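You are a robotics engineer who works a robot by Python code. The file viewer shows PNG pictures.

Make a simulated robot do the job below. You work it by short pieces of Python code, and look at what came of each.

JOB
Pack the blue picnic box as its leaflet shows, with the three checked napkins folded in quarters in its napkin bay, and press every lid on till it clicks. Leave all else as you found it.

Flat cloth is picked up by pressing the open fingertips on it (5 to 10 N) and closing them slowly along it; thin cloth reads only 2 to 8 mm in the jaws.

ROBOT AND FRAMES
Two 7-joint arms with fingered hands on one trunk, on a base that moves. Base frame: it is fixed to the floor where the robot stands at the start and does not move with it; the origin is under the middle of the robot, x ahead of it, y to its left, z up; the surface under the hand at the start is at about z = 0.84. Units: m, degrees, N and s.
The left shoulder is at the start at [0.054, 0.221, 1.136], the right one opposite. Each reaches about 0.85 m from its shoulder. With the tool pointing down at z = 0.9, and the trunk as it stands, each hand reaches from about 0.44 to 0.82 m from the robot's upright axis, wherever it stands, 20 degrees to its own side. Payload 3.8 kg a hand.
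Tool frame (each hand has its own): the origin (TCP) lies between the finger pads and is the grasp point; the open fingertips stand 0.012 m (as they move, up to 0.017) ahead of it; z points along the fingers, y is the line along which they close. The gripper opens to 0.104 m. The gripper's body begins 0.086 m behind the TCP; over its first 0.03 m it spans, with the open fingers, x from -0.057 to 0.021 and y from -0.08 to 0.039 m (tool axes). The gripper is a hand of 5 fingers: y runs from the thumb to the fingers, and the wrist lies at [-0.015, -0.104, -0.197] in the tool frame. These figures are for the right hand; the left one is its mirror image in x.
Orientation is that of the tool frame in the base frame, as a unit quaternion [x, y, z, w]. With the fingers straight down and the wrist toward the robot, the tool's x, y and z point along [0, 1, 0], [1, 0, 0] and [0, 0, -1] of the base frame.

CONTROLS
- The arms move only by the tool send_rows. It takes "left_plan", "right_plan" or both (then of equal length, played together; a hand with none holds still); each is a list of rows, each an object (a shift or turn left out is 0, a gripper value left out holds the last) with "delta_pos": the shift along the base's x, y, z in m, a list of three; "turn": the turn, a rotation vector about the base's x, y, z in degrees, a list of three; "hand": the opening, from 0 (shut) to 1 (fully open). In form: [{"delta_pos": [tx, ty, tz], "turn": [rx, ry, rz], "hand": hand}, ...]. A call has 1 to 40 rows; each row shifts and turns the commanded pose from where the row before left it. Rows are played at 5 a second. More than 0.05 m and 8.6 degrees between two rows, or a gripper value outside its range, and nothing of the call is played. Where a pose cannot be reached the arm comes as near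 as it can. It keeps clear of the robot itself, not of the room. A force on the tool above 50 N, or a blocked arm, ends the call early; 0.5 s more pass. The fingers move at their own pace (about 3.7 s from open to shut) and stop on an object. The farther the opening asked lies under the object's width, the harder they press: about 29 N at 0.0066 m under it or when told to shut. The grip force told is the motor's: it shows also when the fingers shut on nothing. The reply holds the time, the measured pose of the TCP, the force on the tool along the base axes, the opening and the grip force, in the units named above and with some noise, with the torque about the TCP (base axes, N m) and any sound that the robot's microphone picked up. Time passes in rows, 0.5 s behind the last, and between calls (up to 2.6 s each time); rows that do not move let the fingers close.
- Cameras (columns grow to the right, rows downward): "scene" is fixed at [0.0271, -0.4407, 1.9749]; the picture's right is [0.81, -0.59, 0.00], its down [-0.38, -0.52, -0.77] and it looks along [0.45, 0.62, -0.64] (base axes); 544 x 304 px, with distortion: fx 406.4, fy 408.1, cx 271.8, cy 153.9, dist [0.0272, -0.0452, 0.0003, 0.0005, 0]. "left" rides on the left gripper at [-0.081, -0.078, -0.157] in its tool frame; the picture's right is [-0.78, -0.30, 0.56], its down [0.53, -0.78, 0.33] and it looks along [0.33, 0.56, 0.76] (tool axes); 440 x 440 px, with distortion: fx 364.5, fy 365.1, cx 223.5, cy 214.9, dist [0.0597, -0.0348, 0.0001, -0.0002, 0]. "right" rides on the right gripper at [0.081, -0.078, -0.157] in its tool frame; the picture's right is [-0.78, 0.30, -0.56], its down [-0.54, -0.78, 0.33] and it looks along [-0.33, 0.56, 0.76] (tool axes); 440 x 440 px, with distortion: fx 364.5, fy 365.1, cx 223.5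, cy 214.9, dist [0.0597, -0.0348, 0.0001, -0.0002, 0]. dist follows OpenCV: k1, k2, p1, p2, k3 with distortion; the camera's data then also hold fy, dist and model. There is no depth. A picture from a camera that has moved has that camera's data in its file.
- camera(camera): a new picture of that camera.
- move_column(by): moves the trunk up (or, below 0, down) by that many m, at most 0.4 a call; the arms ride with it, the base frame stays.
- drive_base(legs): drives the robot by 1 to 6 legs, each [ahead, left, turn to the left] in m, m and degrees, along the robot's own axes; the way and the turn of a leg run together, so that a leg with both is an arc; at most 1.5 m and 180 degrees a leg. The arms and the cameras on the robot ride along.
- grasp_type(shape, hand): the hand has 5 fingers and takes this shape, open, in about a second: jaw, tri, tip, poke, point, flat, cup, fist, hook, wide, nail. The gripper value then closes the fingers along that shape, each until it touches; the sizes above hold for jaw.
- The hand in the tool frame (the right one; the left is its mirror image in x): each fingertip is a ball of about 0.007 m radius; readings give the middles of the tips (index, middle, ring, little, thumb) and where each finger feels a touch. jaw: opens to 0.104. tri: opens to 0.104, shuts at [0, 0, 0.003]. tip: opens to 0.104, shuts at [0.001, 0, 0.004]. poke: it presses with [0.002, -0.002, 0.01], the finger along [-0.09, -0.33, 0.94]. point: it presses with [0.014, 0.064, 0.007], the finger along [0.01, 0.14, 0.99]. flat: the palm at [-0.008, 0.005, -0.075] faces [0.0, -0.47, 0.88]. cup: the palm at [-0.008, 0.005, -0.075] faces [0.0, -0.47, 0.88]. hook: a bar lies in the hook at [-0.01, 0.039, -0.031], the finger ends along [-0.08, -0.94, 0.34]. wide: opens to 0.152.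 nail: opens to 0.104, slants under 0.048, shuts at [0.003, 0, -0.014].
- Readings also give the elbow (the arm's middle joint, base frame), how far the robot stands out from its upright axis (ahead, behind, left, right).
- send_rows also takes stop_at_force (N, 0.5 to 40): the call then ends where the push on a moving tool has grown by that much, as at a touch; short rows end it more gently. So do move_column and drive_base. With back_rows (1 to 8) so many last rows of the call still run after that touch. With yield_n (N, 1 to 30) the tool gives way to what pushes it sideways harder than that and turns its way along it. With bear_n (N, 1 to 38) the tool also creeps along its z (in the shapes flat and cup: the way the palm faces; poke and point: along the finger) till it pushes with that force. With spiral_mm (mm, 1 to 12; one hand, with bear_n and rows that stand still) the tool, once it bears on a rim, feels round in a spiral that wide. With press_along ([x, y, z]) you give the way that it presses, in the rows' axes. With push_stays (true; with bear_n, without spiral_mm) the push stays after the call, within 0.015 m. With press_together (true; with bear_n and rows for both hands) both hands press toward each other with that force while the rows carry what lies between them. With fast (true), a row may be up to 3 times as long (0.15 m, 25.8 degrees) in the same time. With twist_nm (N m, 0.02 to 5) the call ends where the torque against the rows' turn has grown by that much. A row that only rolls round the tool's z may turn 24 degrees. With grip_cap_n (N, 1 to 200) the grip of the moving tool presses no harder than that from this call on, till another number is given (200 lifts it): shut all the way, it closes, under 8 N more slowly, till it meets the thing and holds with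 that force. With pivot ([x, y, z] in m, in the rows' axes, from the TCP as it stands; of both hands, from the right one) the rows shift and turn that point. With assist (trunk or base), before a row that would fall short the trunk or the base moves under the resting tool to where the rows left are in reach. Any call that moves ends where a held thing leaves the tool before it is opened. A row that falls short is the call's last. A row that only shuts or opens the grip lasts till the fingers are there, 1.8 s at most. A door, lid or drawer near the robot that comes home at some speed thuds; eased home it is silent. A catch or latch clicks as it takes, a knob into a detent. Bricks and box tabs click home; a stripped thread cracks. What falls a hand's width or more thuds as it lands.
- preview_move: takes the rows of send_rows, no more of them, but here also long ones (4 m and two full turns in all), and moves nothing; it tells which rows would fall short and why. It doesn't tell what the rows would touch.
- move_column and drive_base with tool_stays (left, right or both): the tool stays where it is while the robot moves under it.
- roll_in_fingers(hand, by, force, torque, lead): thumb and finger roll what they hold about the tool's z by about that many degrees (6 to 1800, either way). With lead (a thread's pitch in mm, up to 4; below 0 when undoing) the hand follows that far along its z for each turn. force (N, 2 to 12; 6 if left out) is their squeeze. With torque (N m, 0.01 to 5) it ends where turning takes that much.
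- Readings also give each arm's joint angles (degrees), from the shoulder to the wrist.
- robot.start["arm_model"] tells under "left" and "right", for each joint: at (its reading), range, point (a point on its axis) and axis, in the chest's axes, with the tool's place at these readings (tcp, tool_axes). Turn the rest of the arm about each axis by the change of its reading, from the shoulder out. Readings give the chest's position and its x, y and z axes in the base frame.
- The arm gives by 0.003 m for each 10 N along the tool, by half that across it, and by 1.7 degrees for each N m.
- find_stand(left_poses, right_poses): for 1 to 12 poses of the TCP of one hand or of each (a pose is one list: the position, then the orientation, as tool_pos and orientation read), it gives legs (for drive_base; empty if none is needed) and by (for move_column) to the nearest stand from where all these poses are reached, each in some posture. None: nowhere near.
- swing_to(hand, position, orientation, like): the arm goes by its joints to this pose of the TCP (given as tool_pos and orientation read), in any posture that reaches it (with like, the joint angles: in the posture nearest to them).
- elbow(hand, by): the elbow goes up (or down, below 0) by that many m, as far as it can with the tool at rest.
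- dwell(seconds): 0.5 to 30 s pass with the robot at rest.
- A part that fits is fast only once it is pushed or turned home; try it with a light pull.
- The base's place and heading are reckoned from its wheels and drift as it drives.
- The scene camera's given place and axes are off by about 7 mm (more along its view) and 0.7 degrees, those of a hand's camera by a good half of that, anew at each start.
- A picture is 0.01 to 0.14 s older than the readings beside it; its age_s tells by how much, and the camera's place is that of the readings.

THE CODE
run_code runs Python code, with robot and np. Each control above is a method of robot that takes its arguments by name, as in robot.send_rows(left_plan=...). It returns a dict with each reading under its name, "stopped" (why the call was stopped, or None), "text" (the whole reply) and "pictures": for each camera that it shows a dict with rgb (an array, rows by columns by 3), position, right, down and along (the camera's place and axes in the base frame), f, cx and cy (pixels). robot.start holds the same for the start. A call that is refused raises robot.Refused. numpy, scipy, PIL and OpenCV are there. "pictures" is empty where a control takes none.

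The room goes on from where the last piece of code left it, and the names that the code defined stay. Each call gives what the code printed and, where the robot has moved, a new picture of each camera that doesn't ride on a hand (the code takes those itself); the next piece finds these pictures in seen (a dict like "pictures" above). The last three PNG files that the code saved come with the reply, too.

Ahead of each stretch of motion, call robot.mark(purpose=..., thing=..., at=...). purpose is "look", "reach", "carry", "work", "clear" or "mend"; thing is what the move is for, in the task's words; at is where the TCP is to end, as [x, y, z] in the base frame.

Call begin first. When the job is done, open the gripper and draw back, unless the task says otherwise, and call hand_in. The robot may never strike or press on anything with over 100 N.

Request:
begin()

```text
The code runs in /workdir/runs/start0.
t: 0.0
left_tool_pos: [0.3304, 0.4704, 0.9821]
left_orientation: [0.706, 0.708, 0.001, 0.004]
left_wrist_force: [0.0, 0.0, 0.0]
left_ft_torque: [0.0, 0.0, 0.0]
left_opening: 0.1037
left_grip_force: 0.1
left_shape: jaw
left_fingertips: [[-0.0054, 0.0583, 0.0038], [0.0105, 0.0584, 0.0035], [0.0276, 0.06, 0.0004], [0.0426, 0.0569, -0.0191], [0.0, -0.0599, 0.0019]]
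left_joint angles: [-16.1, 44.0, 63.0, 129.9, 70.7, -97.2, -2.3]
left_elbow: [-0.0149, 0.443, 0.956]
right_tool_pos: [0.5996, 0.0265, 0.9886]
right_orientation: [0.707, 0.707, 0.002, 0.004]
right_wrist_force: [0.0, 0.0, 0.0]
right_ft_torque: [0.0, 0.0, 0.0]
right_opening: 0.1037
right_grip_force: 0.1
right_shape: jaw
right_fingertips: [[0.0059, 0.0581, 0.0027], [-0.0108, 0.0593, 0.0039], [-0.028, 0.0592, 0.0007], [-0.0429, 0.0571, -0.0187], [-0.0001, -0.0589, 0.0017]]
right_joint angles: [90.9, 14.9, -71.8, 84.3, -133.7, 88.8, -117.5]
right_elbow: [0.3419, -0.269, 1.105]
trunk travel left (down, up): [-0.215, 0.242]
robot x, y, heading: [-0.0028, -0.002, -0.1]
stands out: [0.67, 0.32, 0.53, 0.34]
chest position: [0.0146, 0.0, 1.1418]
chest axes: [[0.9882, 0.0, -0.1533], [0.0, 1.0, -0.0001], [0.1533, 0.0001, 0.9882]]
at 0 s; pictures: scene
```

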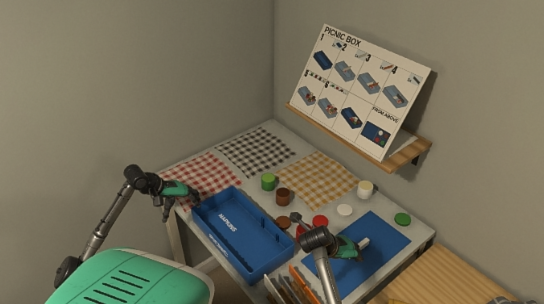

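```python
from PIL import Image
import cv2, json
print(robot.start.keys())
pics={}
for c in ['scene','left','right']:
    r=robot.camera(camera=c)
    p=r['pictures'][c]; pics[c]=p
    print(c,{k:v for k,v in p.items() if k!='rgb'})
    im=Image.fromarray(p['rgb']); 
    s=3 if c=='scene' else 2
    im.resize((im.width*s,im.height*s),Image.LANCZOS).save(c+'.png')
print(robot.start['arm_model'])
```

```text
dict_keys(['stopped', 'text', 't', 'left_tool_pos', 'left_orientation', 'left_wrist_force', 'left_ft_torque', 'left_opening', 'left_grip_force', 'left_shape', 'left_fingertips', 'left_joint angles', 'left_elbow', 'right_tool_pos', 'right_orientation', 'right_wrist_force', 'right_ft_torque', 'right_opening', 'right_grip_force', 'right_shape', 'right_fingertips', 'right_joint angles', 'right_elbow', 'trunk travel left (down, up)', 'robot x, y, heading', 'stands out', 'chest position', 'chest axes', 'pictures', 'arm_model'])
scene {'position': array([ 0.0271, -0.4407,  1.9749]), 'right': array([ 0.8088, -0.5881,  0.    ]), 'down': array([-0.3753, -0.5161, -0.7699]), 'along': array([ 0.4528,  0.6227, -0.6381]), 'f': 406.4, 'cx': 271.8, 'cy': 153.9, 'fy': 408.1, 'dist': array([ 0.0272, -0.0452,  0.0003,  0.0005,  0.    ]), 'model': 'radial', 'age_s': 0.014}
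left {'position': array([0.2526, 0.3894, 1.1397]), 'right': array([-0.29  , -0.7791, -0.5558]), 'down': array([-0.7767,  0.5309, -0.339 ]), 'along': array([ 0.5592,  0.3334, -0.7591]), 'f': 364.5, 'cx': 223.5, 'cy': 214.9, 'fy': 365.1, 'dist': array([ 0.0597, -0.0348,  0.0001, -0.0002,  0.    ]), 'model': 'radial', 'age_s': 0.029}
right {'position': array([0.5205, 0.108 , 1.1455]), 'right': array([ 0.2929, -0.7737,  0.5619]), 'down': array([-0.7737, -0.537 , -0.3362]), 'along': array([ 0.5617, -0.3362, -0.7559]), 'f': 364.5, 'cx': 223.5, 'cy': 214.9, 'fy': 365.1, 'dist': array([ 0.0597, -0.0348,  0.0001, -0.0002,  0.    ]), 'model': 'radial', 'age_s': 0.04}
{'left': {'at': [-16.15, 44.04, 62.98, 129.93, 70.67, -97.22, -2.35], 'range': [[-66.0, 170.0], [-23.0, 147.0], [-147.0, 147.0], [2.0, 144.0], [-164.0, 164.0], [-115.0, 115.0], [-172.0, 172.0]], 'point': [[0.0397, 0.1519, 0.0002], [0.0397, 0.221, 0.0003], [0.0222, 0.2819, -0.0602], [-0.0006, 0.4429, -0.1875], [0.0688, 0.4756, -0.11], [0.2015, 0.4855, 0.0689], [0.2412, 0.4855, 0.0309]], 'axis': [[0.0, -1.0, -0.0001], [0.9606, 0.0001, -0.2779], [0.1998, -0.6952, 0.6905], [0.768, -0.3266, -0.551], [-0.5949, -0.0448, -0.8026], [0.0301, -0.999, 0.0334], [-0.7221, 0.0014, 0.6918]], 'slides': [False, False, False, False, False, False, False], 'tcp': [0.3363, 0.4701, -0.1089], 'tool_axes': [[-0.0018, 1.0, -0.0039], [0.9871, 0.0024, 0.1604], [0.1604, -0.0035, -0.987]]}, 'right': {'at': [90.87, 14.88, -71.84, 84.29, -133.68, 88.8, -117.46], 'range': [[-66.0, 170.0], [-23.0, 147.0], [-147.0, 147.0], [2.0, 144.0], [-164.0, 164.0], [-115.0, 115.0], [-172.0, 172.0]], 'point': [[0.0397, -0.1522, 0.0002], [0.0397, -0.2212, 0.0002], [0.1244, -0.2437, 0.0015], [0.329, -0.2691, 0.0139], [0.3918, -0.1861, 0.0465], [0.4663, 0.012, 0.1168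], [0.5061, 0.0118, 0.0788]], 'axis': [[0.0, -1.0, -0.0001], [0.0154, 0.0001, -0.9999], [0.9664, -0.2568, 0.0148], [-0.0946, -0.3013, 0.9488], [0.3341, 0.8882, 0.3154], [-0.6129, 0.4589, -0.6433], [0.7229, -0.003, -0.6909]], 'slides': [False, False, False, False, False, False, False], 'tcp': [0.6013, 0.0263, -0.061], 'tool_axes': [[0.0005, 1.0, -0.0038], [0.9869, 0.0002, 0.1616], [0.1616, -0.0039, -0.9869]]}}
at 0 s; pictures: scene.png, left.png, right.png
```

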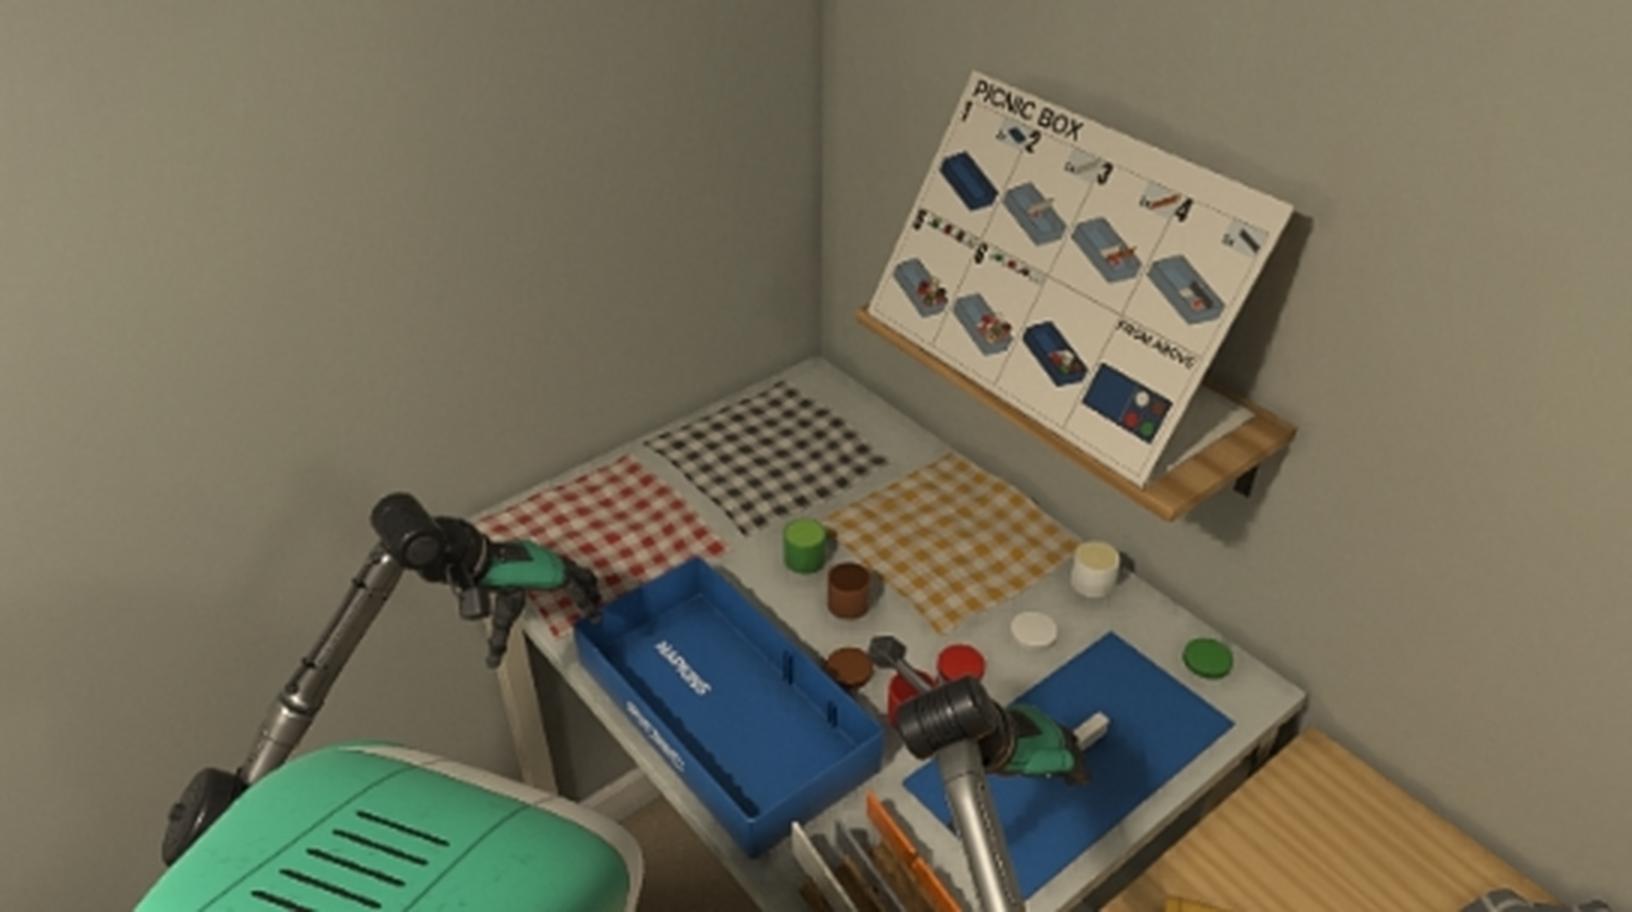

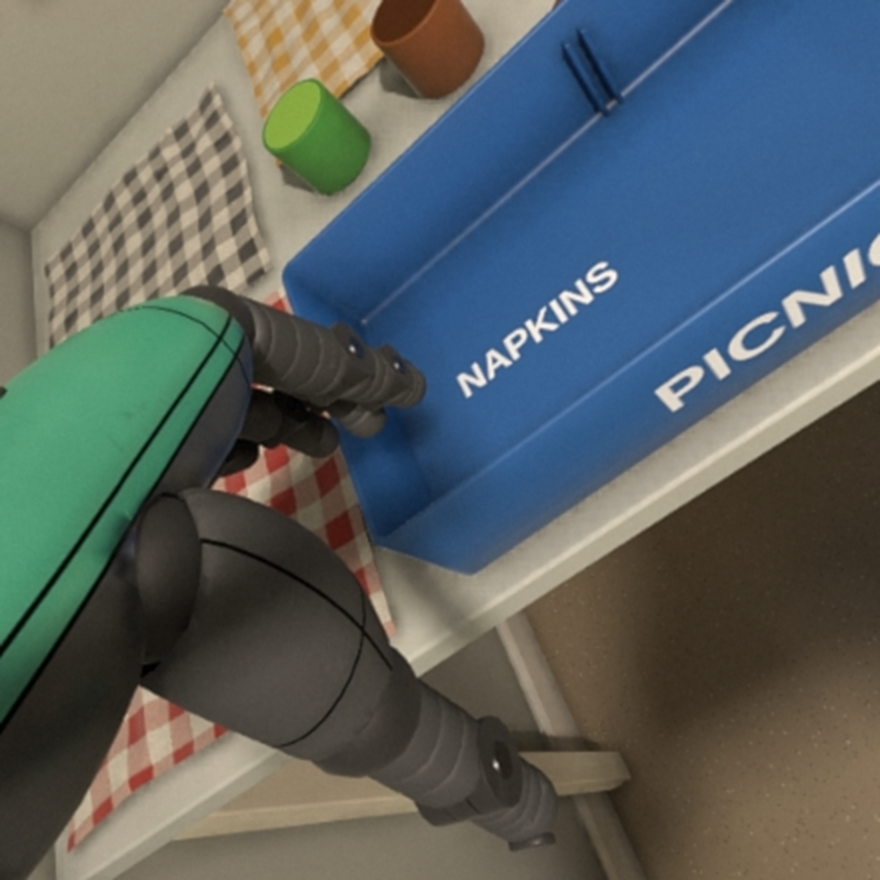

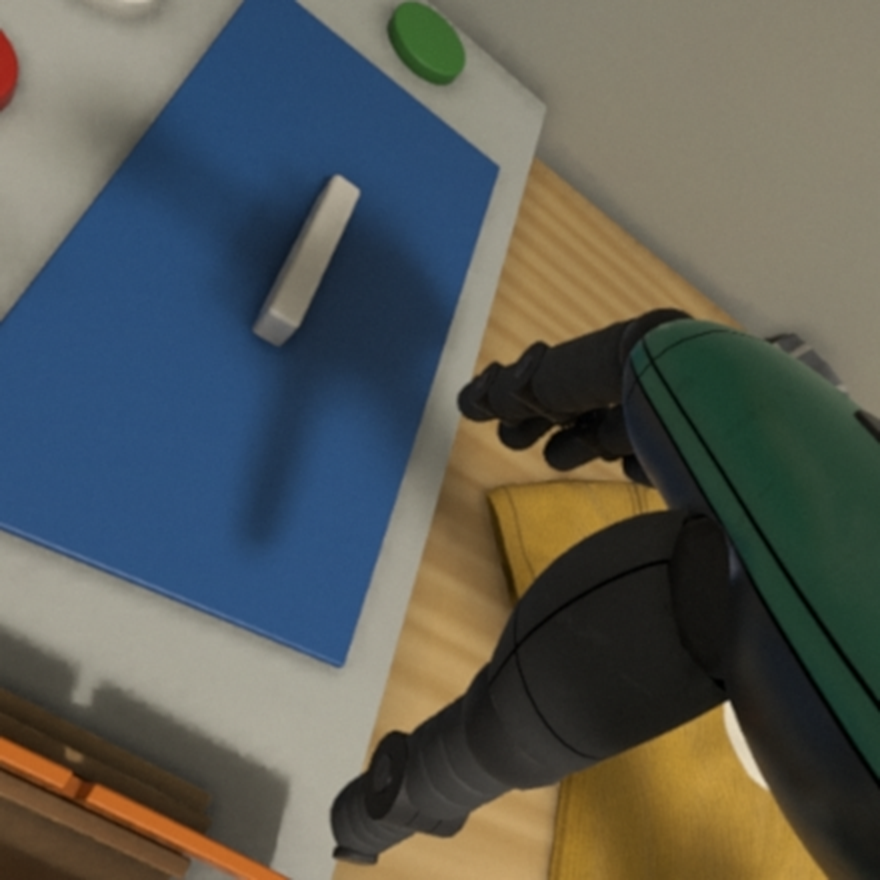

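```python
from scipy.spatial.transform import Rotation as R
def grab(c,n=1):
    ps=[robot.camera(camera=c)['pictures'][c] for i in range(n)]
    p=dict(ps[-1]); p['rgb']=np.mean([q['rgb'].astype(float) for q in ps],0).round().astype(np.uint8)
    return p
def crop(p,box,s,name,grid=None):
    im=Image.fromarray(p['rgb']).crop(box); im=im.resize((int(im.width*s),int(im.height*s)),Image.BICUBIC)
    if grid:
        from PIL import ImageDraw
        d=ImageDraw.Draw(im)
        for u in range(-(-box[0]//grid)*grid,box[2],grid):
            x=(u+.5-box[0])*s; d.line([x,0,x,8],fill='yellow'); d.text((x+2,8),str(u),fill='yellow')
        for v in range(-(-box[1]//grid)*grid,box[3],grid):
            y=(v+.5-box[1])*s; d.line([0,y,8,y],fill='yellow'); d.text((10,y-5),str(v),fill='yellow')
    im.save(name)
S0=grab('scene',12)
crop(S0,(280,15,440,175),7,'a.png')
crop(S0,(150,110,450,304),5,'b.png',10)
```

```text
at 0 s; pictures: a.png, b.png
```

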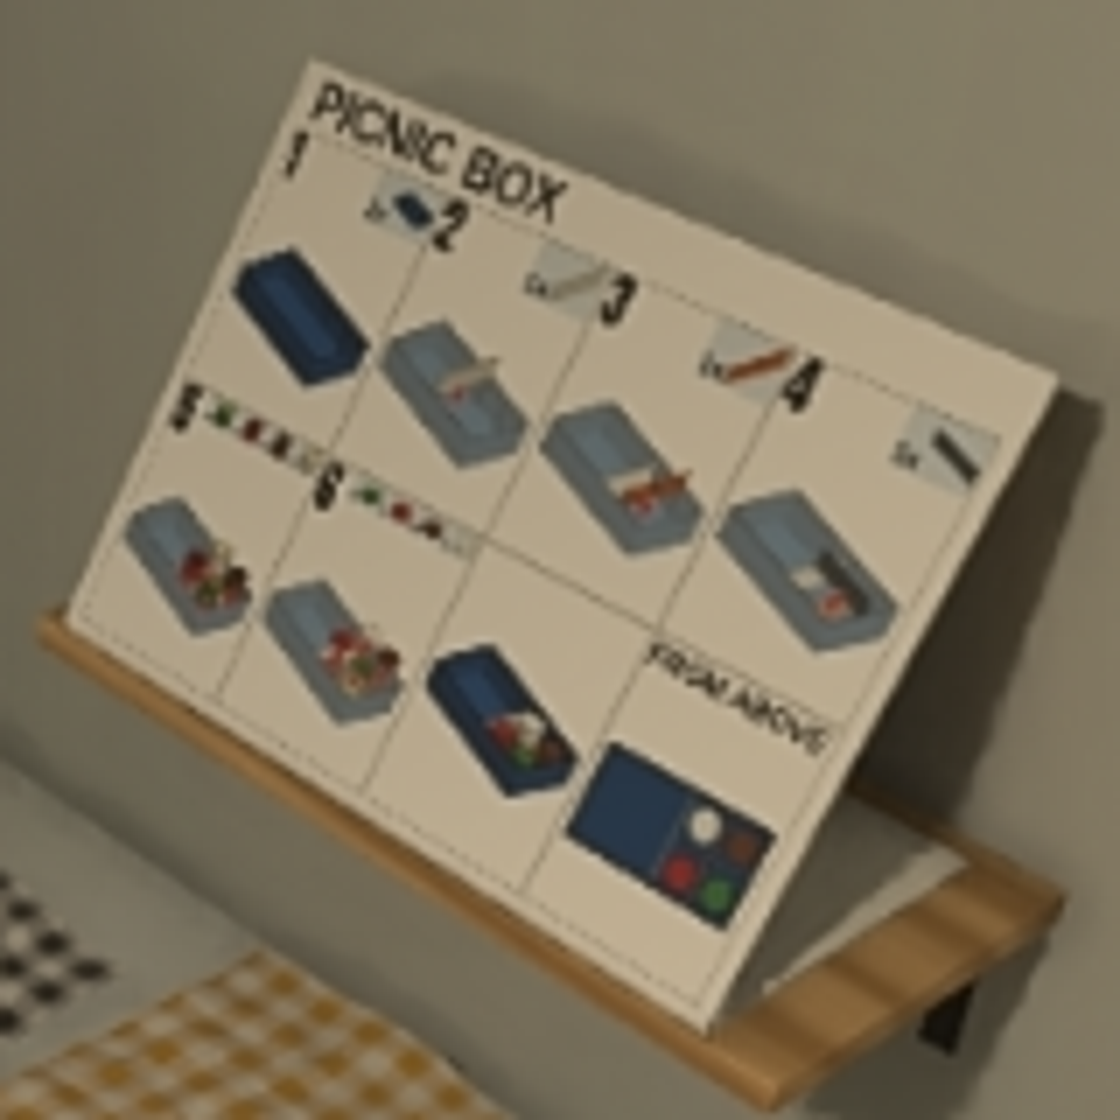

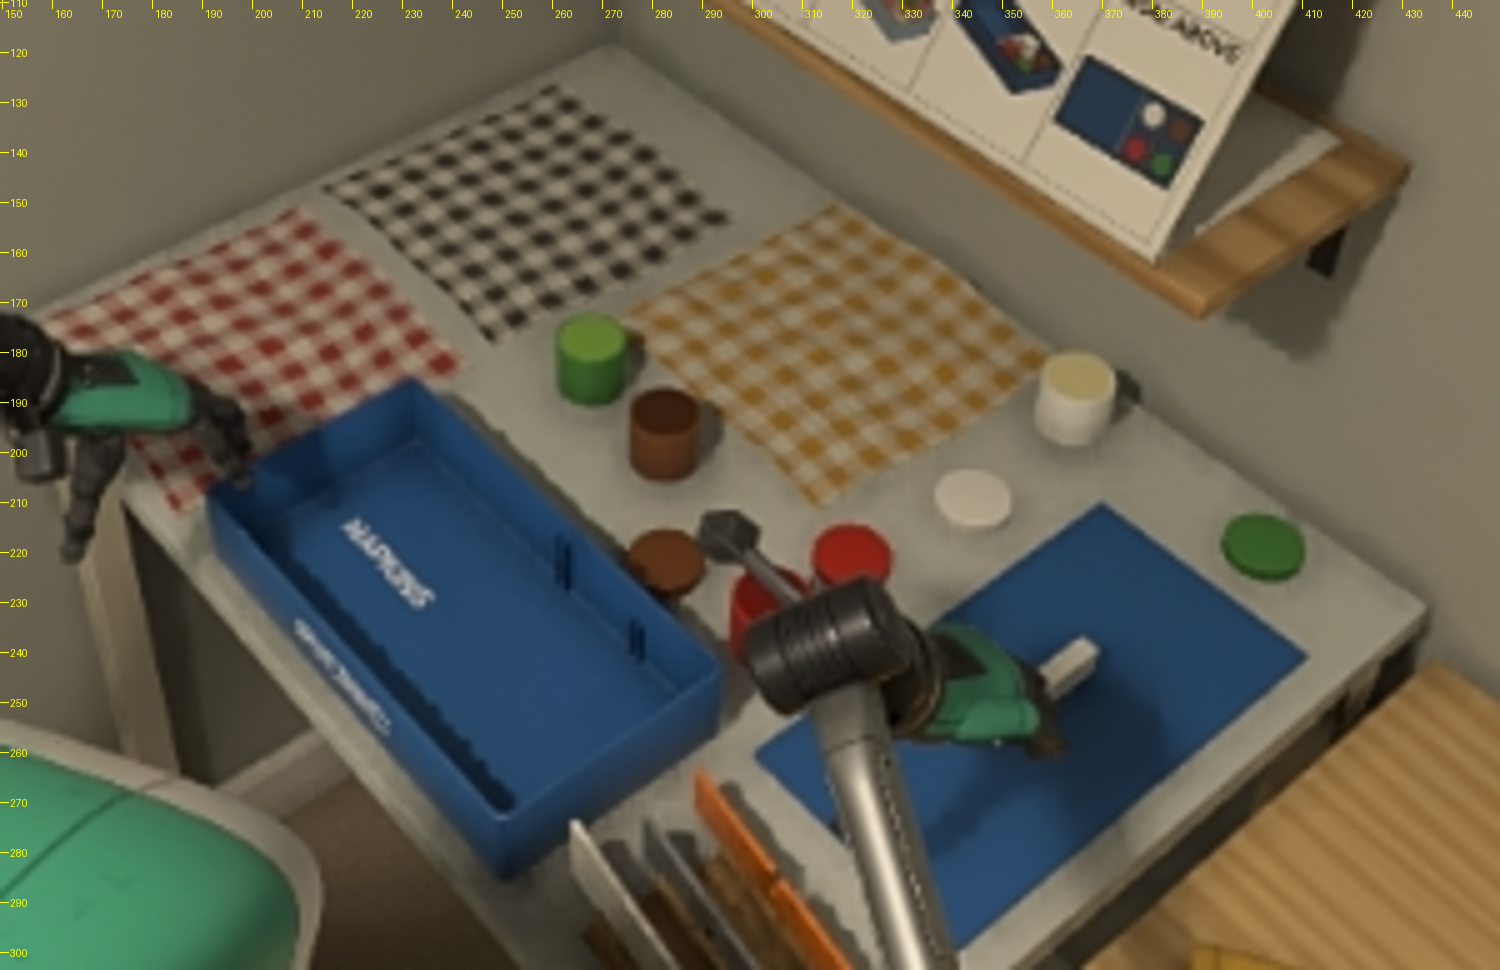

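```python
from PIL import ImageDraw
def Kof(p): return np.array([[p['f'],0,p['cx']],[0,p['fy'],p['cy']],[0,0,1.]])
def Rof(p): return np.array([p['right'],p['down'],p['along']],float)
def proj(p,X):
    X=np.atleast_2d(np.array(X,float)); c=(X-np.array(p['position']))@Rof(p).T
    x=c[:,0]/c[:,2]; y=c[:,1]/c[:,2]; k1,k2,p1,p2,k3=p['dist']; r2=x*x+y*y
    r2c=np.minimum(r2,1.5)
    f=1+k1*r2c+k2*r2c*r2c+k3*r2c**3
    xd=x*f+2*p1*x*y+p2*(r2+2*x*x); yd=y*f+p1*(r2+2*y*y)+2*p2*x*y
    uv=np.c_[p['f']*xd+p['cx'],p['fy']*yd+p['cy']]
    uv[c[:,2]<=0.01]=-1e4
    return uv
def ray(p,uv):
    n=cv2.undistortPoints(np.array(uv,float).reshape(-1,1,2),Kof(p),np.array(p['dist'],float)).reshape(-1,2)
    d=np.c_[n,np.ones(len(n))]@Rof(p); return d/np.linalg.norm(d,axis=1,keepdims=True)
def onz(p,uv,z):
    d=ray(p,uv); o=np.array(p['position']); return o+d*((z-o[2])/d[:,2])[:,None]
def tri(obs):
    A=np.zeros((3,3));b=np.zeros(3);L=[]
    for p,uv in obs:
        d=ray(p,uv)[0];o=np.array(p['position']);M=np.eye(3)-np.outer(d,d);A+=M;b+=M@o;L.append((M,o))
    X=np.linalg.solve(A,b); return X,[round(float(np.linalg.norm(M@(X-o))),4) for M,o in L]
def top(p,z,xr,yr,res,name=None,grid=0.05):
    # picture: up = +x, left = +y
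    xs=np.arange(xr[1],xr[0],-res); ys=np.arange(yr[1],yr[0],-res)
    Y,X=np.meshgrid(ys,xs); uv=proj(p,np.c_[X.ravel(),Y.ravel(),np.full(X.size,z)]).astype(np.float32)
    img=cv2.remap(p['rgb'],uv[:,0].reshape(X.shape),uv[:,1].reshape(X.shape),cv2.INTER_CUBIC)
    im=Image.fromarray(img)
    if grid:
        d=ImageDraw.Draw(im,'RGBA')
        for x in np.arange(np.ceil(xr[0]/grid)*grid,xr[1],grid):
            r=(xr[1]-x)/res; d.line([0,r,im.width,r],fill=(255,255,0,60)); d.text((2,r),'%.2f'%x,fill='yellow')
        for y in np.arange(np.ceil(yr[0]/grid)*grid,yr[1],grid):
            c=(yr[1]-y)/res; d.line([c,0,c,im.height],fill=(255,255,0,60)); d.text((c+2,2),'%.2f'%y,fill='yellow')
    if name: im.save(name)
    return img
np.set_printoptions(precision=4,suppress=True,linewidth=150)
L0=grab('left',6); R0=grab('right',6)
# triangulate some
print('box far-left rim corner',tri([(S0,(232,185)),(L0,(143,135))]))
print('green cup top',tri([(S0,(267.5,176.5)),(L0,(148,59))]))
print('napkin blk corner',tri([(S0,(296,153)),(L0,(107,43))]))
print('lid corner',tri([(S0,(410.5,240.5)),(R0,(249.5,83.5))]))
print('green lid',tri([(S0,(402,217.5)),(R0,(215,20))]))
print('table corner',tri([(S0,(434,230)),(R0,(272,52))]))
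top(S0,0.84,(0.25,1.05),(-0.25,0.95),0.001,'a.png')
top(L0,0.84,(0.25,1.05),(-0.25,0.95),0.001,'b.png')
top(R0,0.84,(0.25,1.05),(-0.25,0.95),0.001,'c.png');
```

```text
box far-left rim corner (array([0.55  , 0.5325, 0.9241]), [0.0049, 0.0049])
green cup top (array([0.6988, 0.5134, 0.8994]), [0.0043, 0.0043])
napkin blk corner (array([0.9128, 0.6024, 0.8564]), [0.006, 0.006])
lid corner (array([0.9481, 0.0059, 0.8438]), [0.0047, 0.0047])
green lid (array([0.9997, 0.0888, 0.8487]), [0.0023, 0.0023])
table corner (array([ 1.0588, -0.0098,  0.8365]), [0.0044, 0.0044])
at 0 s; pictures: a.png, b.png, c.png
```

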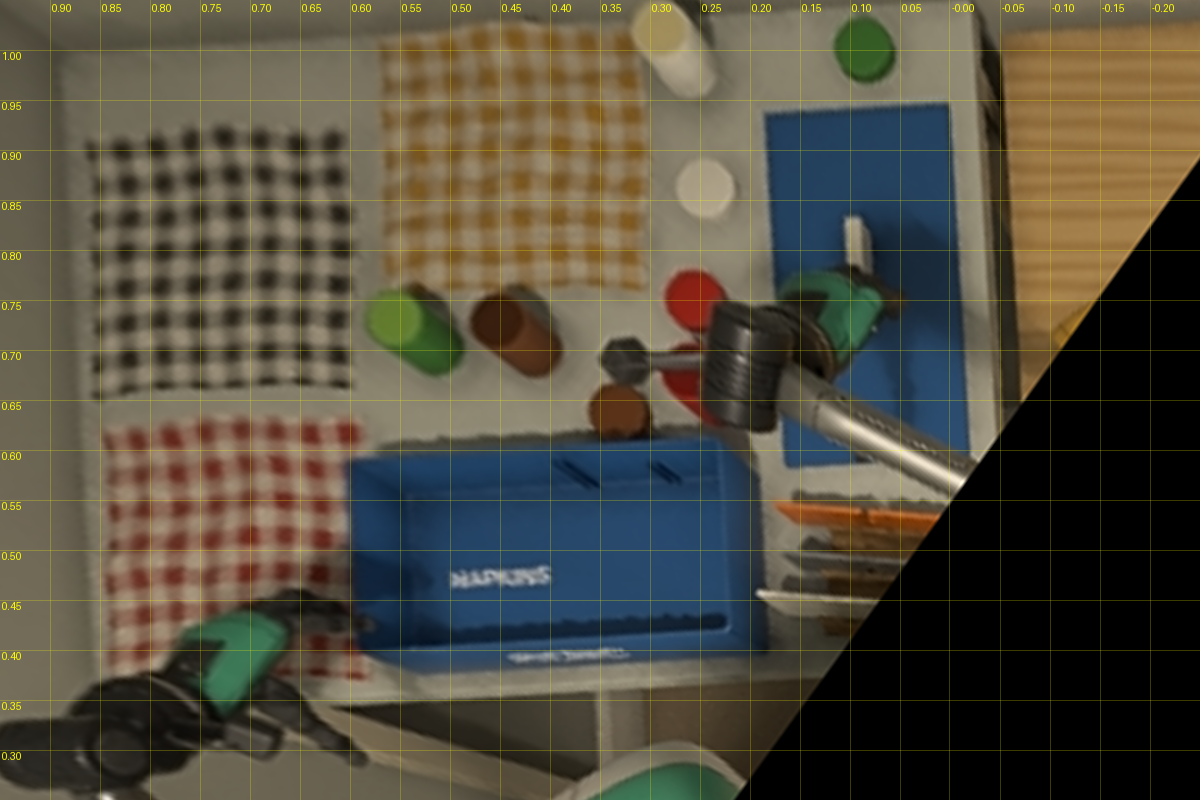

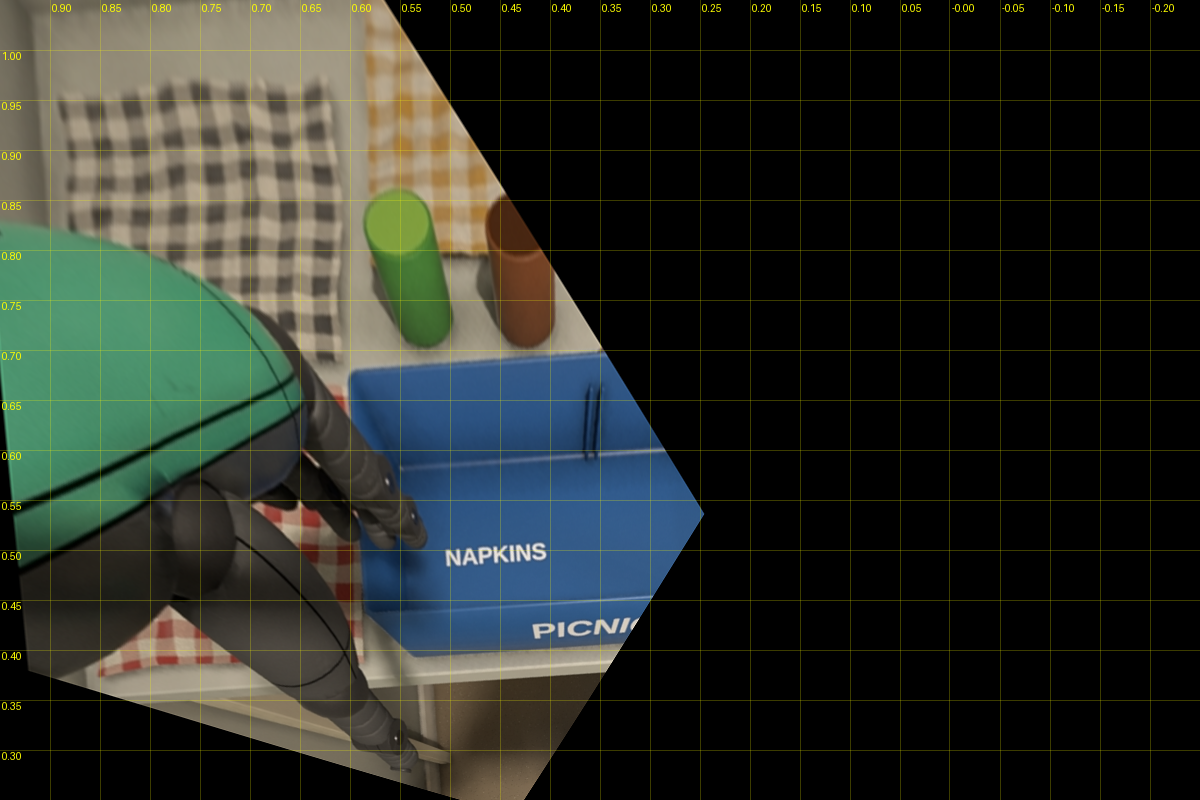

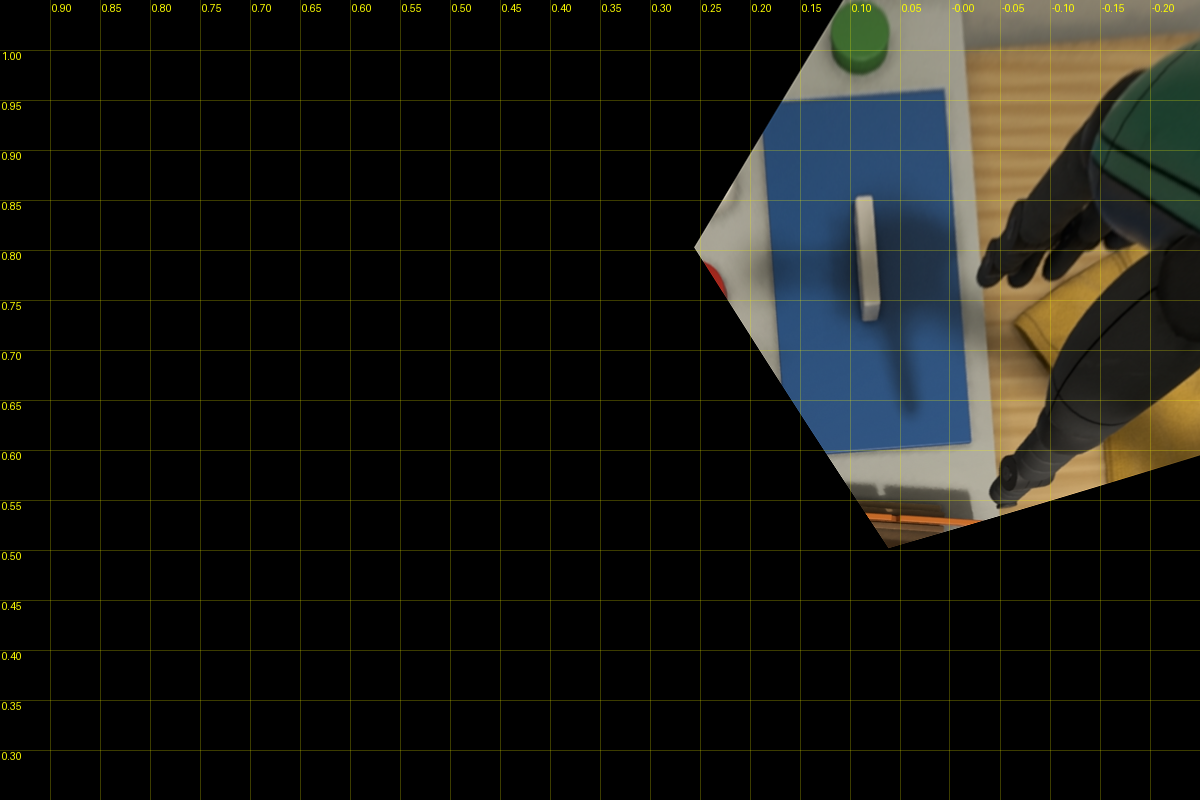

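```python
S0=grab('scene',30)
src=np.array([[310,60],[1058,375],[708,1030],[68,622]],float)/7+[280,15]-0.5
dst=np.array([[0,0],[1500,0],[1500,1050],[0,1050]],float)
H=cv2.getPerspectiveTransform(src.astype(np.float32),dst.astype(np.float32))
im=cv2.warpPerspective(S0['rgb'],H,(1500,1050),flags=cv2.INTER_LANCZOS4).astype(float)
im=im+1.0*(im-cv2.GaussianBlur(im,(0,0),9))
Image.fromarray(np.clip(im*1.25,0,255).astype(np.uint8)).save('a.png')
crop(S0,(240,240,340,304),14,'b.png',10)
crop(R0,(0,280,220,440),5,'c.png',20)
```

```text
at 0 s; pictures: a.png, b.png, c.png
```

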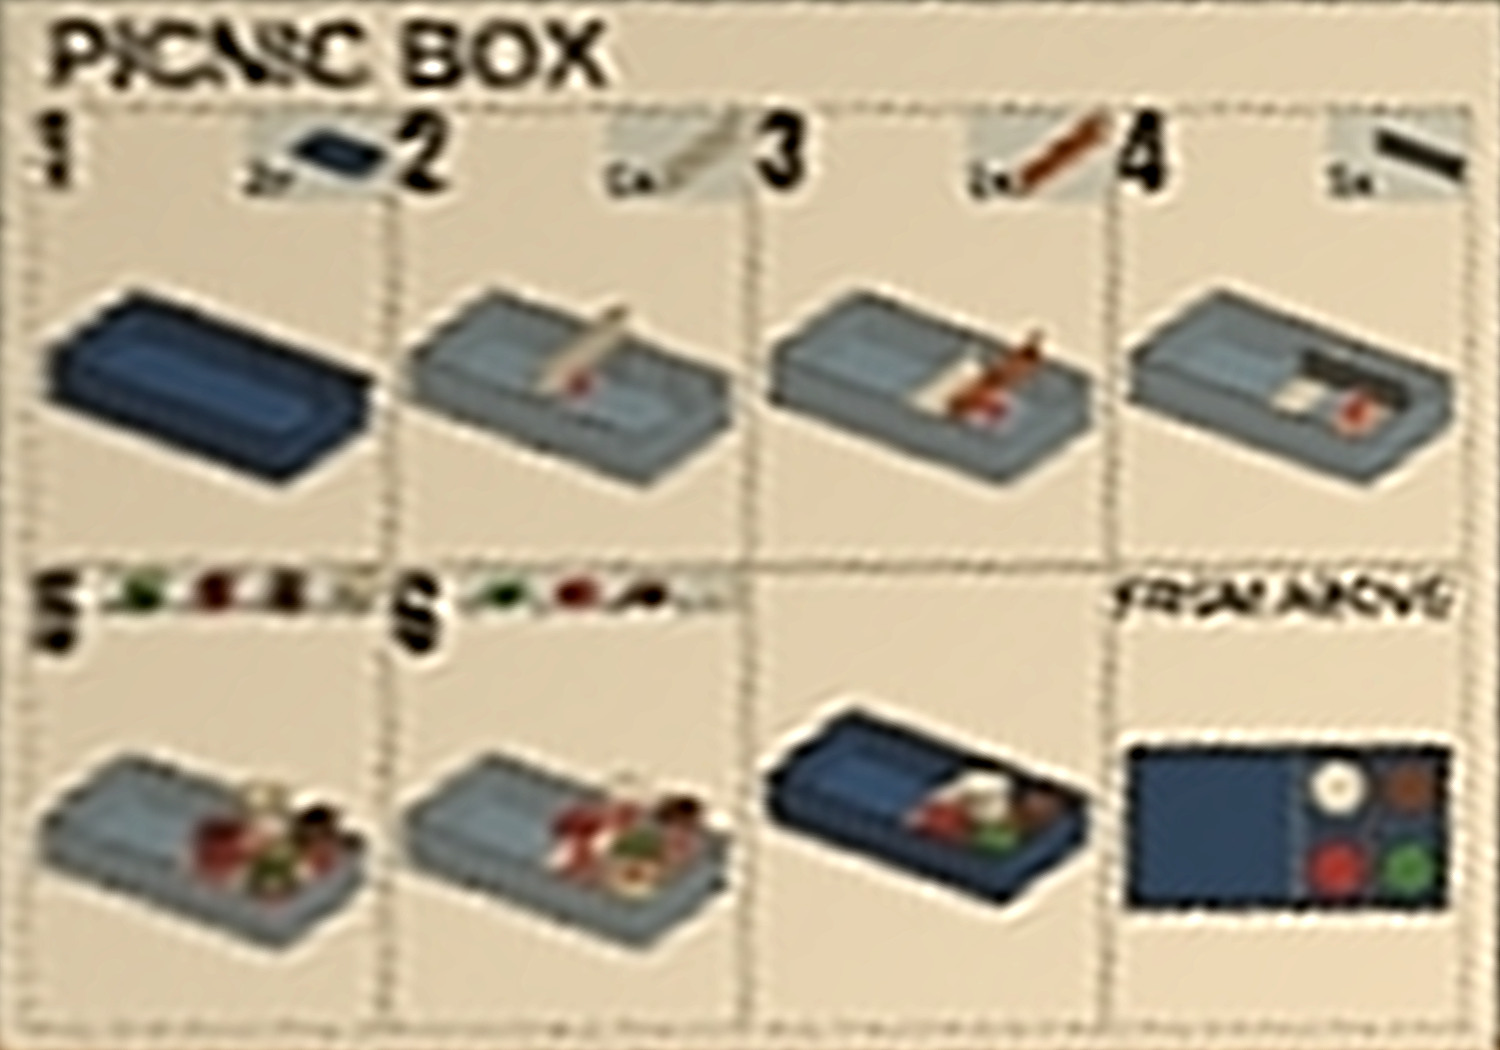

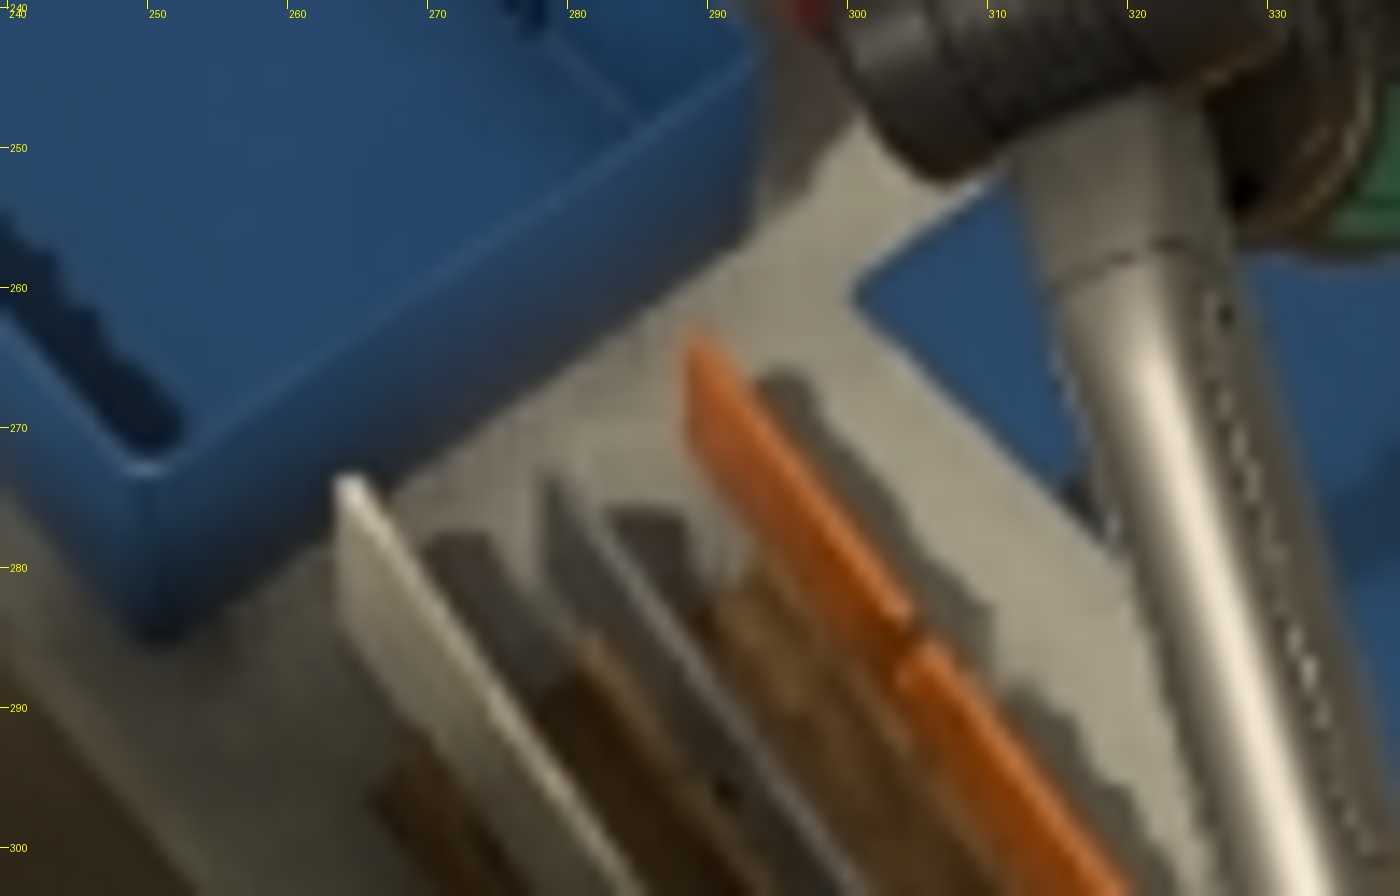

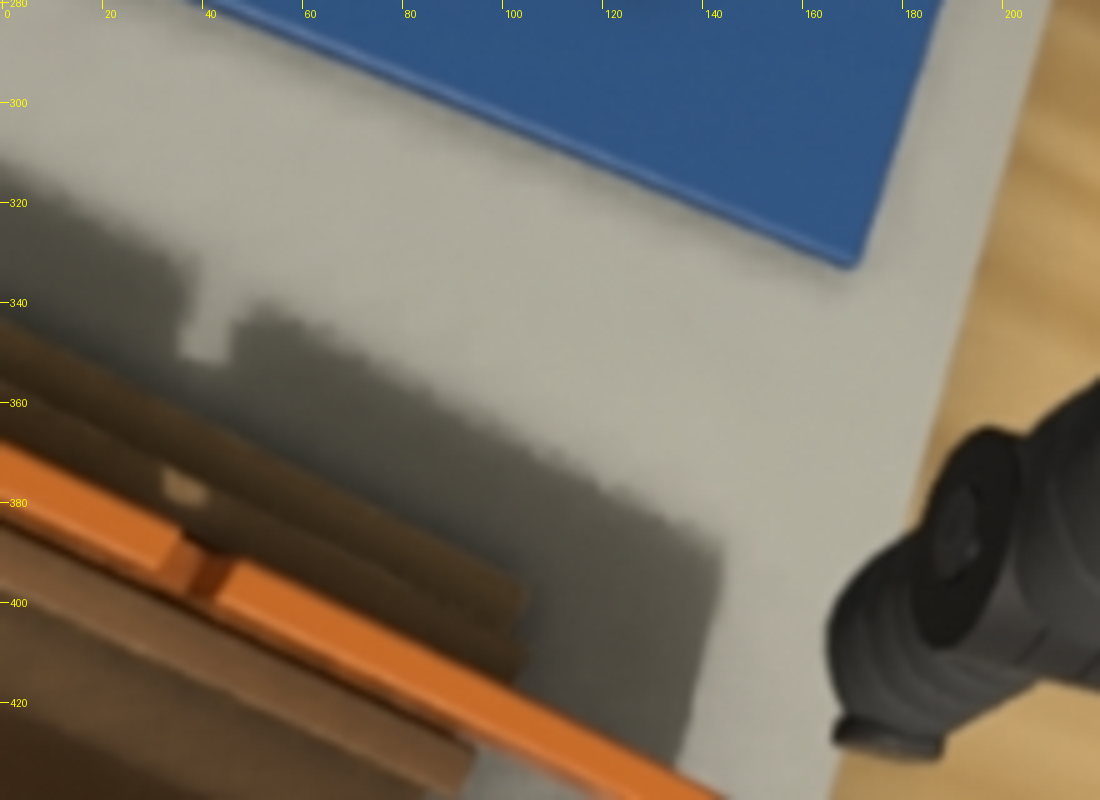

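```python
def onplane(p,uv,n,d0):
    d=ray(p,uv); o=np.array(p['position']); n=np.array(n,float); return o+d*((d0-o@n)/(d@n))[:,None]
print('table corners',onz(S0,[(271.5,118),(434,230),(173,207),(256,303)],0.84))
n=[1,0.062,0]; d0=1.062
sh=onplane(S0,[(431,142.5)],n,d0); print('shelf back right top',sh)
print('shelf front corners',onz(S0,[(390,170),(285,104)],sh[0,2]))
print('leaflet bottom',onz(S0,[(381,162),(289.5,103.5)],sh[0,2]))
r=robot.preview_move(right_plan=[{'delta_pos':[-0.17,0.05,0]},{'delta_pos':[0.05,0.28,0],'turn':[0,0,90]}])
print(r)
q=[0.7071,0.7071,0,0]
for P in [[1.0,0.09,0.86],[0.98,0.26,0.88],[0.92,0.84,0.85],[0.92,0.62,0.85]]:
    print(P,robot.find_stand(right_poses=[P+q])['text'],'|',robot.find_stand(left_poses=[P+q])['text'])
```

```text
table corners [[ 0.9925  0.8895  0.84  ]
 [ 1.0508 -0.0147  0.84  ]
 [ 0.3465  0.6332  0.84  ]
 [ 0.3789  0.1247  0.84  ]]
shelf back right top [[1.0559 0.0976 1.1604]]
shelf front corners [[0.8468 0.0854 1.1604]
 [0.813  0.5575 1.1604]]
leaflet bottom [[0.8527 0.1263 1.1604]
 [0.8285 0.5504 1.1604]]
{'stopped': None, 'text': 'right hand would fall short: row 2 (row 2: joint 7 at its end (1 is at the shoulder); short by 0.068 m and 21.0 degrees; no clear posture reaches the last pose from here; it does with the base 0.071 m ahead and 0.071 to the left; it does with the tool turned by [21.0, -21.0, 0.0] degrees about the base axes; with assist the robot looks for a place from which the rows are in reach)\nright fingertips at the last pose, as now bent (base frame): [[0.473, 0.414, 0.987], [0.49, 0.415, 0.986], [0.507, 0.415, 0.99], [0.522, 0.413, 1.009], [0.479, 0.297, 0.987]]', 'right hand would fall short': 'row 2 (row 2: joint 7 at its end (1 is at the shoulder); short by 0.068 m and 21.0 degrees; no clear posture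 reaches the last pose from here; it does with the base 0.071 m ahead and 0.071 to the left; it does with the tool turned by [21.0, -21.0, 0.0] degrees about the base axes; with assist the robot looks for a place from which the rows are in reach)', 'right fingertips at the last pose, as now bent (base frame)': [[0.473, 0.414, 0.987], [0.49, 0.415, 0.986], [0.507, 0.415, 0.99], [0.522, 0.413, 1.009], [0.479, 0.297, 0.987]], 'pictures': {}}
[1.0, 0.09, 0.86] legs: [[0.225, 0.3, 0.0], [0.0, 0.0, 60.0]]
by: 0.0 | legs: [[0.15, 0.15, 0.0], [0.0, 0.0, -60.0]]
by: -0.1
[0.98, 0.26, 0.88] legs: [[0.225, 0.375, 0.0], [0.0, 0.0, 30.0]]
by: 0.0 | legs: [[0.15, 0.15, 0.0], [0.0, 0.0, -60.0]]
by: -0.1
[0.92, 0.84, 0.85] legs: [[0.15, 0.525, 0.0], [0.0, 0.0, 90.0]]
by: -0.1 | legs: [[0.225, 0.525, 0.0], [0.0, 0.0, -15.0]]
by: 0.0
[0.92, 0.62, 0.85] legs: [[0.225, 0.375, 0.0], [0.0, 0.0, 60.0]]
by: 0.0 | legs: [[0.225, 0.375, 0.0], [0.0, 0.0, -15.0]]
by: 0.0
at 0 s; pictures: scene
```

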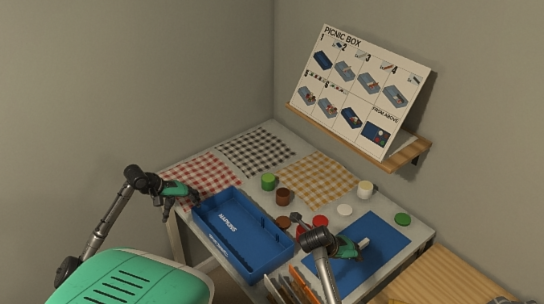

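```python
from scipy.optimize import least_squares
AM=robot.start['arm_model']
state={k:v for k,v in robot.start.items()}
def rotm(a,th):
    a=np.array(a,float);a/=np.linalg.norm(a);K=np.array([[0,-a[2],a[1]],[a[2],0,-a[0]],[-a[1],a[0],0]]);return np.eye(3)+np.sin(th)*K+(1-np.cos(th))*K@K
def chest(st=None):
    st=st or state; return np.array(st['chest position']),np.array(st['chest axes']).T
def fk(h,q,ch=None,jac=False):
    m=AM[h]; cp,cR=ch if ch is not None else chest()
    Rm=cR.copy(); t=cp.copy(); pts=[];axs=[]
    for i in range(7):
        p=np.array(m['point'][i]); pts.append(Rm@p+t); axs.append(Rm@np.array(m['axis'][i]))
        Ri=rotm(m['axis'][i],np.radians(q[i]-m['at'][i])); t=t+Rm@(p-Ri@p); Rm=Rm@Ri
    P=Rm@np.array(m['tcp'])+t; Rt=Rm@np.array(m['tool_axes']).T
    if jac:
        J=np.array([np.r_[np.cross(a,P-p),a] for a,p in zip(axs,pts)]).T
        return P,Rt,np.array(pts),J
    return P,Rt,np.array(pts)
for h in ['left','right']:
    P,Rt,pts=fk(h,state[h+'_joint angles']); print(h,P,R.from_matrix(Rt).as_quat()); print(pts)
    print('in tool',(pts[4:]-P)@Rt)
RD=np.array([[0,1,0],[1,0,0],[0,0,-1.]])  # columns = tool axes
def ori(yaw=0,pitch=0,roll=0):
    # yaw about base z; pitch>0: fingers lean along tool y (wrist lower and farther back); roll about the closing line
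    return R.from_euler('z',yaw,degrees=True).as_matrix()@R.from_euler('y',-pitch,degrees=True).as_matrix()@R.from_euler('x',roll,degrees=True).as_matrix()@RD
def ik(h,P,Rt,q0,ch=None,it=80):
    lo,hi=np.array(AM[h]['range']).T; q=np.array(q0,float)
    for i in range(it):
        p,r,pts,J=fk(h,q,ch,True)
        e=np.r_[np.array(P)-p,0.25*R.from_matrix(Rt@r.T).as_rotvec()]
        if np.linalg.norm(e)<2e-4: break
        J=J.copy();J[3:]*=0.25
        for k in range(3):
            dq=np.degrees(J.T@np.linalg.solve(J@J.T+1e-4*np.eye(6),e))
            bad=((q>=hi-1e-6)&(dq>0))|((q<=lo+1e-6)&(dq<0))
            if not bad.any(): break
            J[:,bad]=0
        mx=np.abs(dq).max()
        if mx>12: dq*=12/mx
        q=np.clip(q+dq,lo,hi)
    return q,np.linalg.norm(e)
def margin(h,q):
    lo,hi=np.array(AM[h]['range']).T; return np.minimum(q-lo,hi-q).min()
rng=np.random.default_rng(0)
def sols(h,P,Rt,ch=None,n=40):
    lo,hi=np.array(AM[h]['range']).T; out=[]
    for i in range(n):
        q,e=ik(h,P,Rt,lo+(hi-lo)*(0.1+0.8*rng.random(7)),ch)
        if e<1e-3: out.append(q)
    return out
def showsols(h,P,Rt,ch=None,n=40,k=3):
    ss=sols(h,P,Rt,ch,n)
    for sg in (1,-1):
        s=sorted([q for q in ss if q[5]*sg>0],key=lambda q:-margin(h,q))[:k]
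        for q in s: print('  ',h,np.round(q),'m',round(margin(h,q)),'elb',np.round(fk(h,q,ch)[2][3],2))
    if not ss: print('   none')
def chat(x,y,hd,st=None):
    cp,cR=chest(robot.start if st is None else st); Z=R.from_euler('z',hd,degrees=True).as_matrix(); return Z@cp+[x,y,0],Z@cR
for by in (0.0,0.2):
  for h,yaws in (('left',(0,-90,90)),('right',(0,90,-90))):
    print(by,h,'pick'); showsols(h,[0.43,0.08,0.90],ori(0),chat(0,by,0),k=1)
    for yw in yaws[1:]:
        print(by,h,'place',yw); showsols(h,[0.48,0.36,0.90],ori(yw),chat(0,by,0),k=1)
```

```text
left [0.3304 0.4701 0.9827] [0.7058 0.7084 0.0011 0.0049]
[[ 0.0539  0.1519  1.1359]
 [ 0.0539  0.221   1.136 ]
 [ 0.0273  0.2818  1.0788]
 [-0.0147  0.4428  0.9564]
 [ 0.0657  0.4756  1.0224]
 [ 0.2241  0.4858  1.1789]
 [ 0.2576  0.4857  1.1353]]
in tool [[ 0.0062 -0.2643 -0.0419]
 [ 0.0149 -0.1045 -0.1972]
 [ 0.015  -0.0714 -0.1533]]
right [0.5997 0.0261 0.9899] [0.707  0.7072 0.002  0.0047]
[[ 0.0539 -0.1522  1.1359]
 [ 0.0539 -0.2212  1.1359]
 [ 0.1378 -0.2437  1.1243]
 [ 0.3418 -0.2692  1.1053]
 [ 0.4089 -0.1862  1.128 ]
 [ 0.4933  0.0118  1.1862]
 [ 0.5269  0.0116  1.1426]]
in tool [[-0.2128 -0.1895 -0.139 ]
 [-0.015  -0.1045 -0.1972]
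 [-0.0151 -0.0714 -0.1533]]
0.0 left pick
   left [ 107.   47. -105.  133. -130.   79.  -87.] m 11 elb [0.27 0.41 1.16]
   left [ 102.   48. -101.  133.   48.  -81.   91.] m 11 elb [0.27 0.42 1.14]
0.0 left place -90
   left [ 111.   72. -112.   83.  -47.   76.   92.] m 35 elb [0.17 0.49 1.15]
   left [ 96.  73. -93.  83. 127. -80. -85.] m 35 elb [0.17 0.49 1.13]
0.0 left place 90
   left [-43. 130.  36. 108. -99.  89. -41.] m 17 elb [0.23 0.43 1.24]
   left [-48. 126.  43. 108.  77. -94. 138.] m 18 elb [0.22 0.44 1.22]
0.0 right pick
   right [ 120.    8. -113.  112. -115.   74.  -69.] m 31 elb [ 0.33 -0.24  1.23]
   right [ 126.    6. -117.  112.   69.  -69.  113.] m 29 elb [ 0.32 -0.22  1.26]
0.0 right place 90
   none
0.0 right place -90
   none
0.2 left pick
   left [  95.    6.  -93.  105. -131.   93.  -81.] m 22 elb [0.35 0.42 1.11]
   left [ 99.   6. -96. 105.  52. -91. 101.] m 24 elb [0.35 0.42 1.13]
0.2 left place -90
   left [ 80.  58. -73. 100. -70.  69. 125.] m 44 elb [0.23 0.65 1.09]
   left [ 98.  59. -95. 100. 119. -62. -58.] m 44 elb [0.23 0.66 1.13]
0.2 left place 90
   left [ 107.   30. -106.  100.  -98.  112.  -23.] m 3 elb [0.32 0.54 1.17]
   left [ 123.   23. -124.  100.   95.  -98.  158.] m 14 elb [0.31 0.51 1.23]
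0.2 right pick
   right [  87.   57.  -86.  136. -135.   84.  -99.] m 8 elb [ 0.23 -0.25  1.1 ]
   right [-39. 139.  41. 136.  56. -57. 104.] m 8 elb [ 0.24 -0.2   1.27]
0.2 right place 90
   right [ 115.    4. -117.   77.  -43.   37.  140.] m 27 elb [ 0.34 -0.01  1.2 ]
   right [ 95.   9. -91.  77. 103. -53. -27.] m 32 elb [ 0.35 -0.04  1.11]
0.2 right place -90
   none
at 0 s; pictures: none, as the robot has not moved
```

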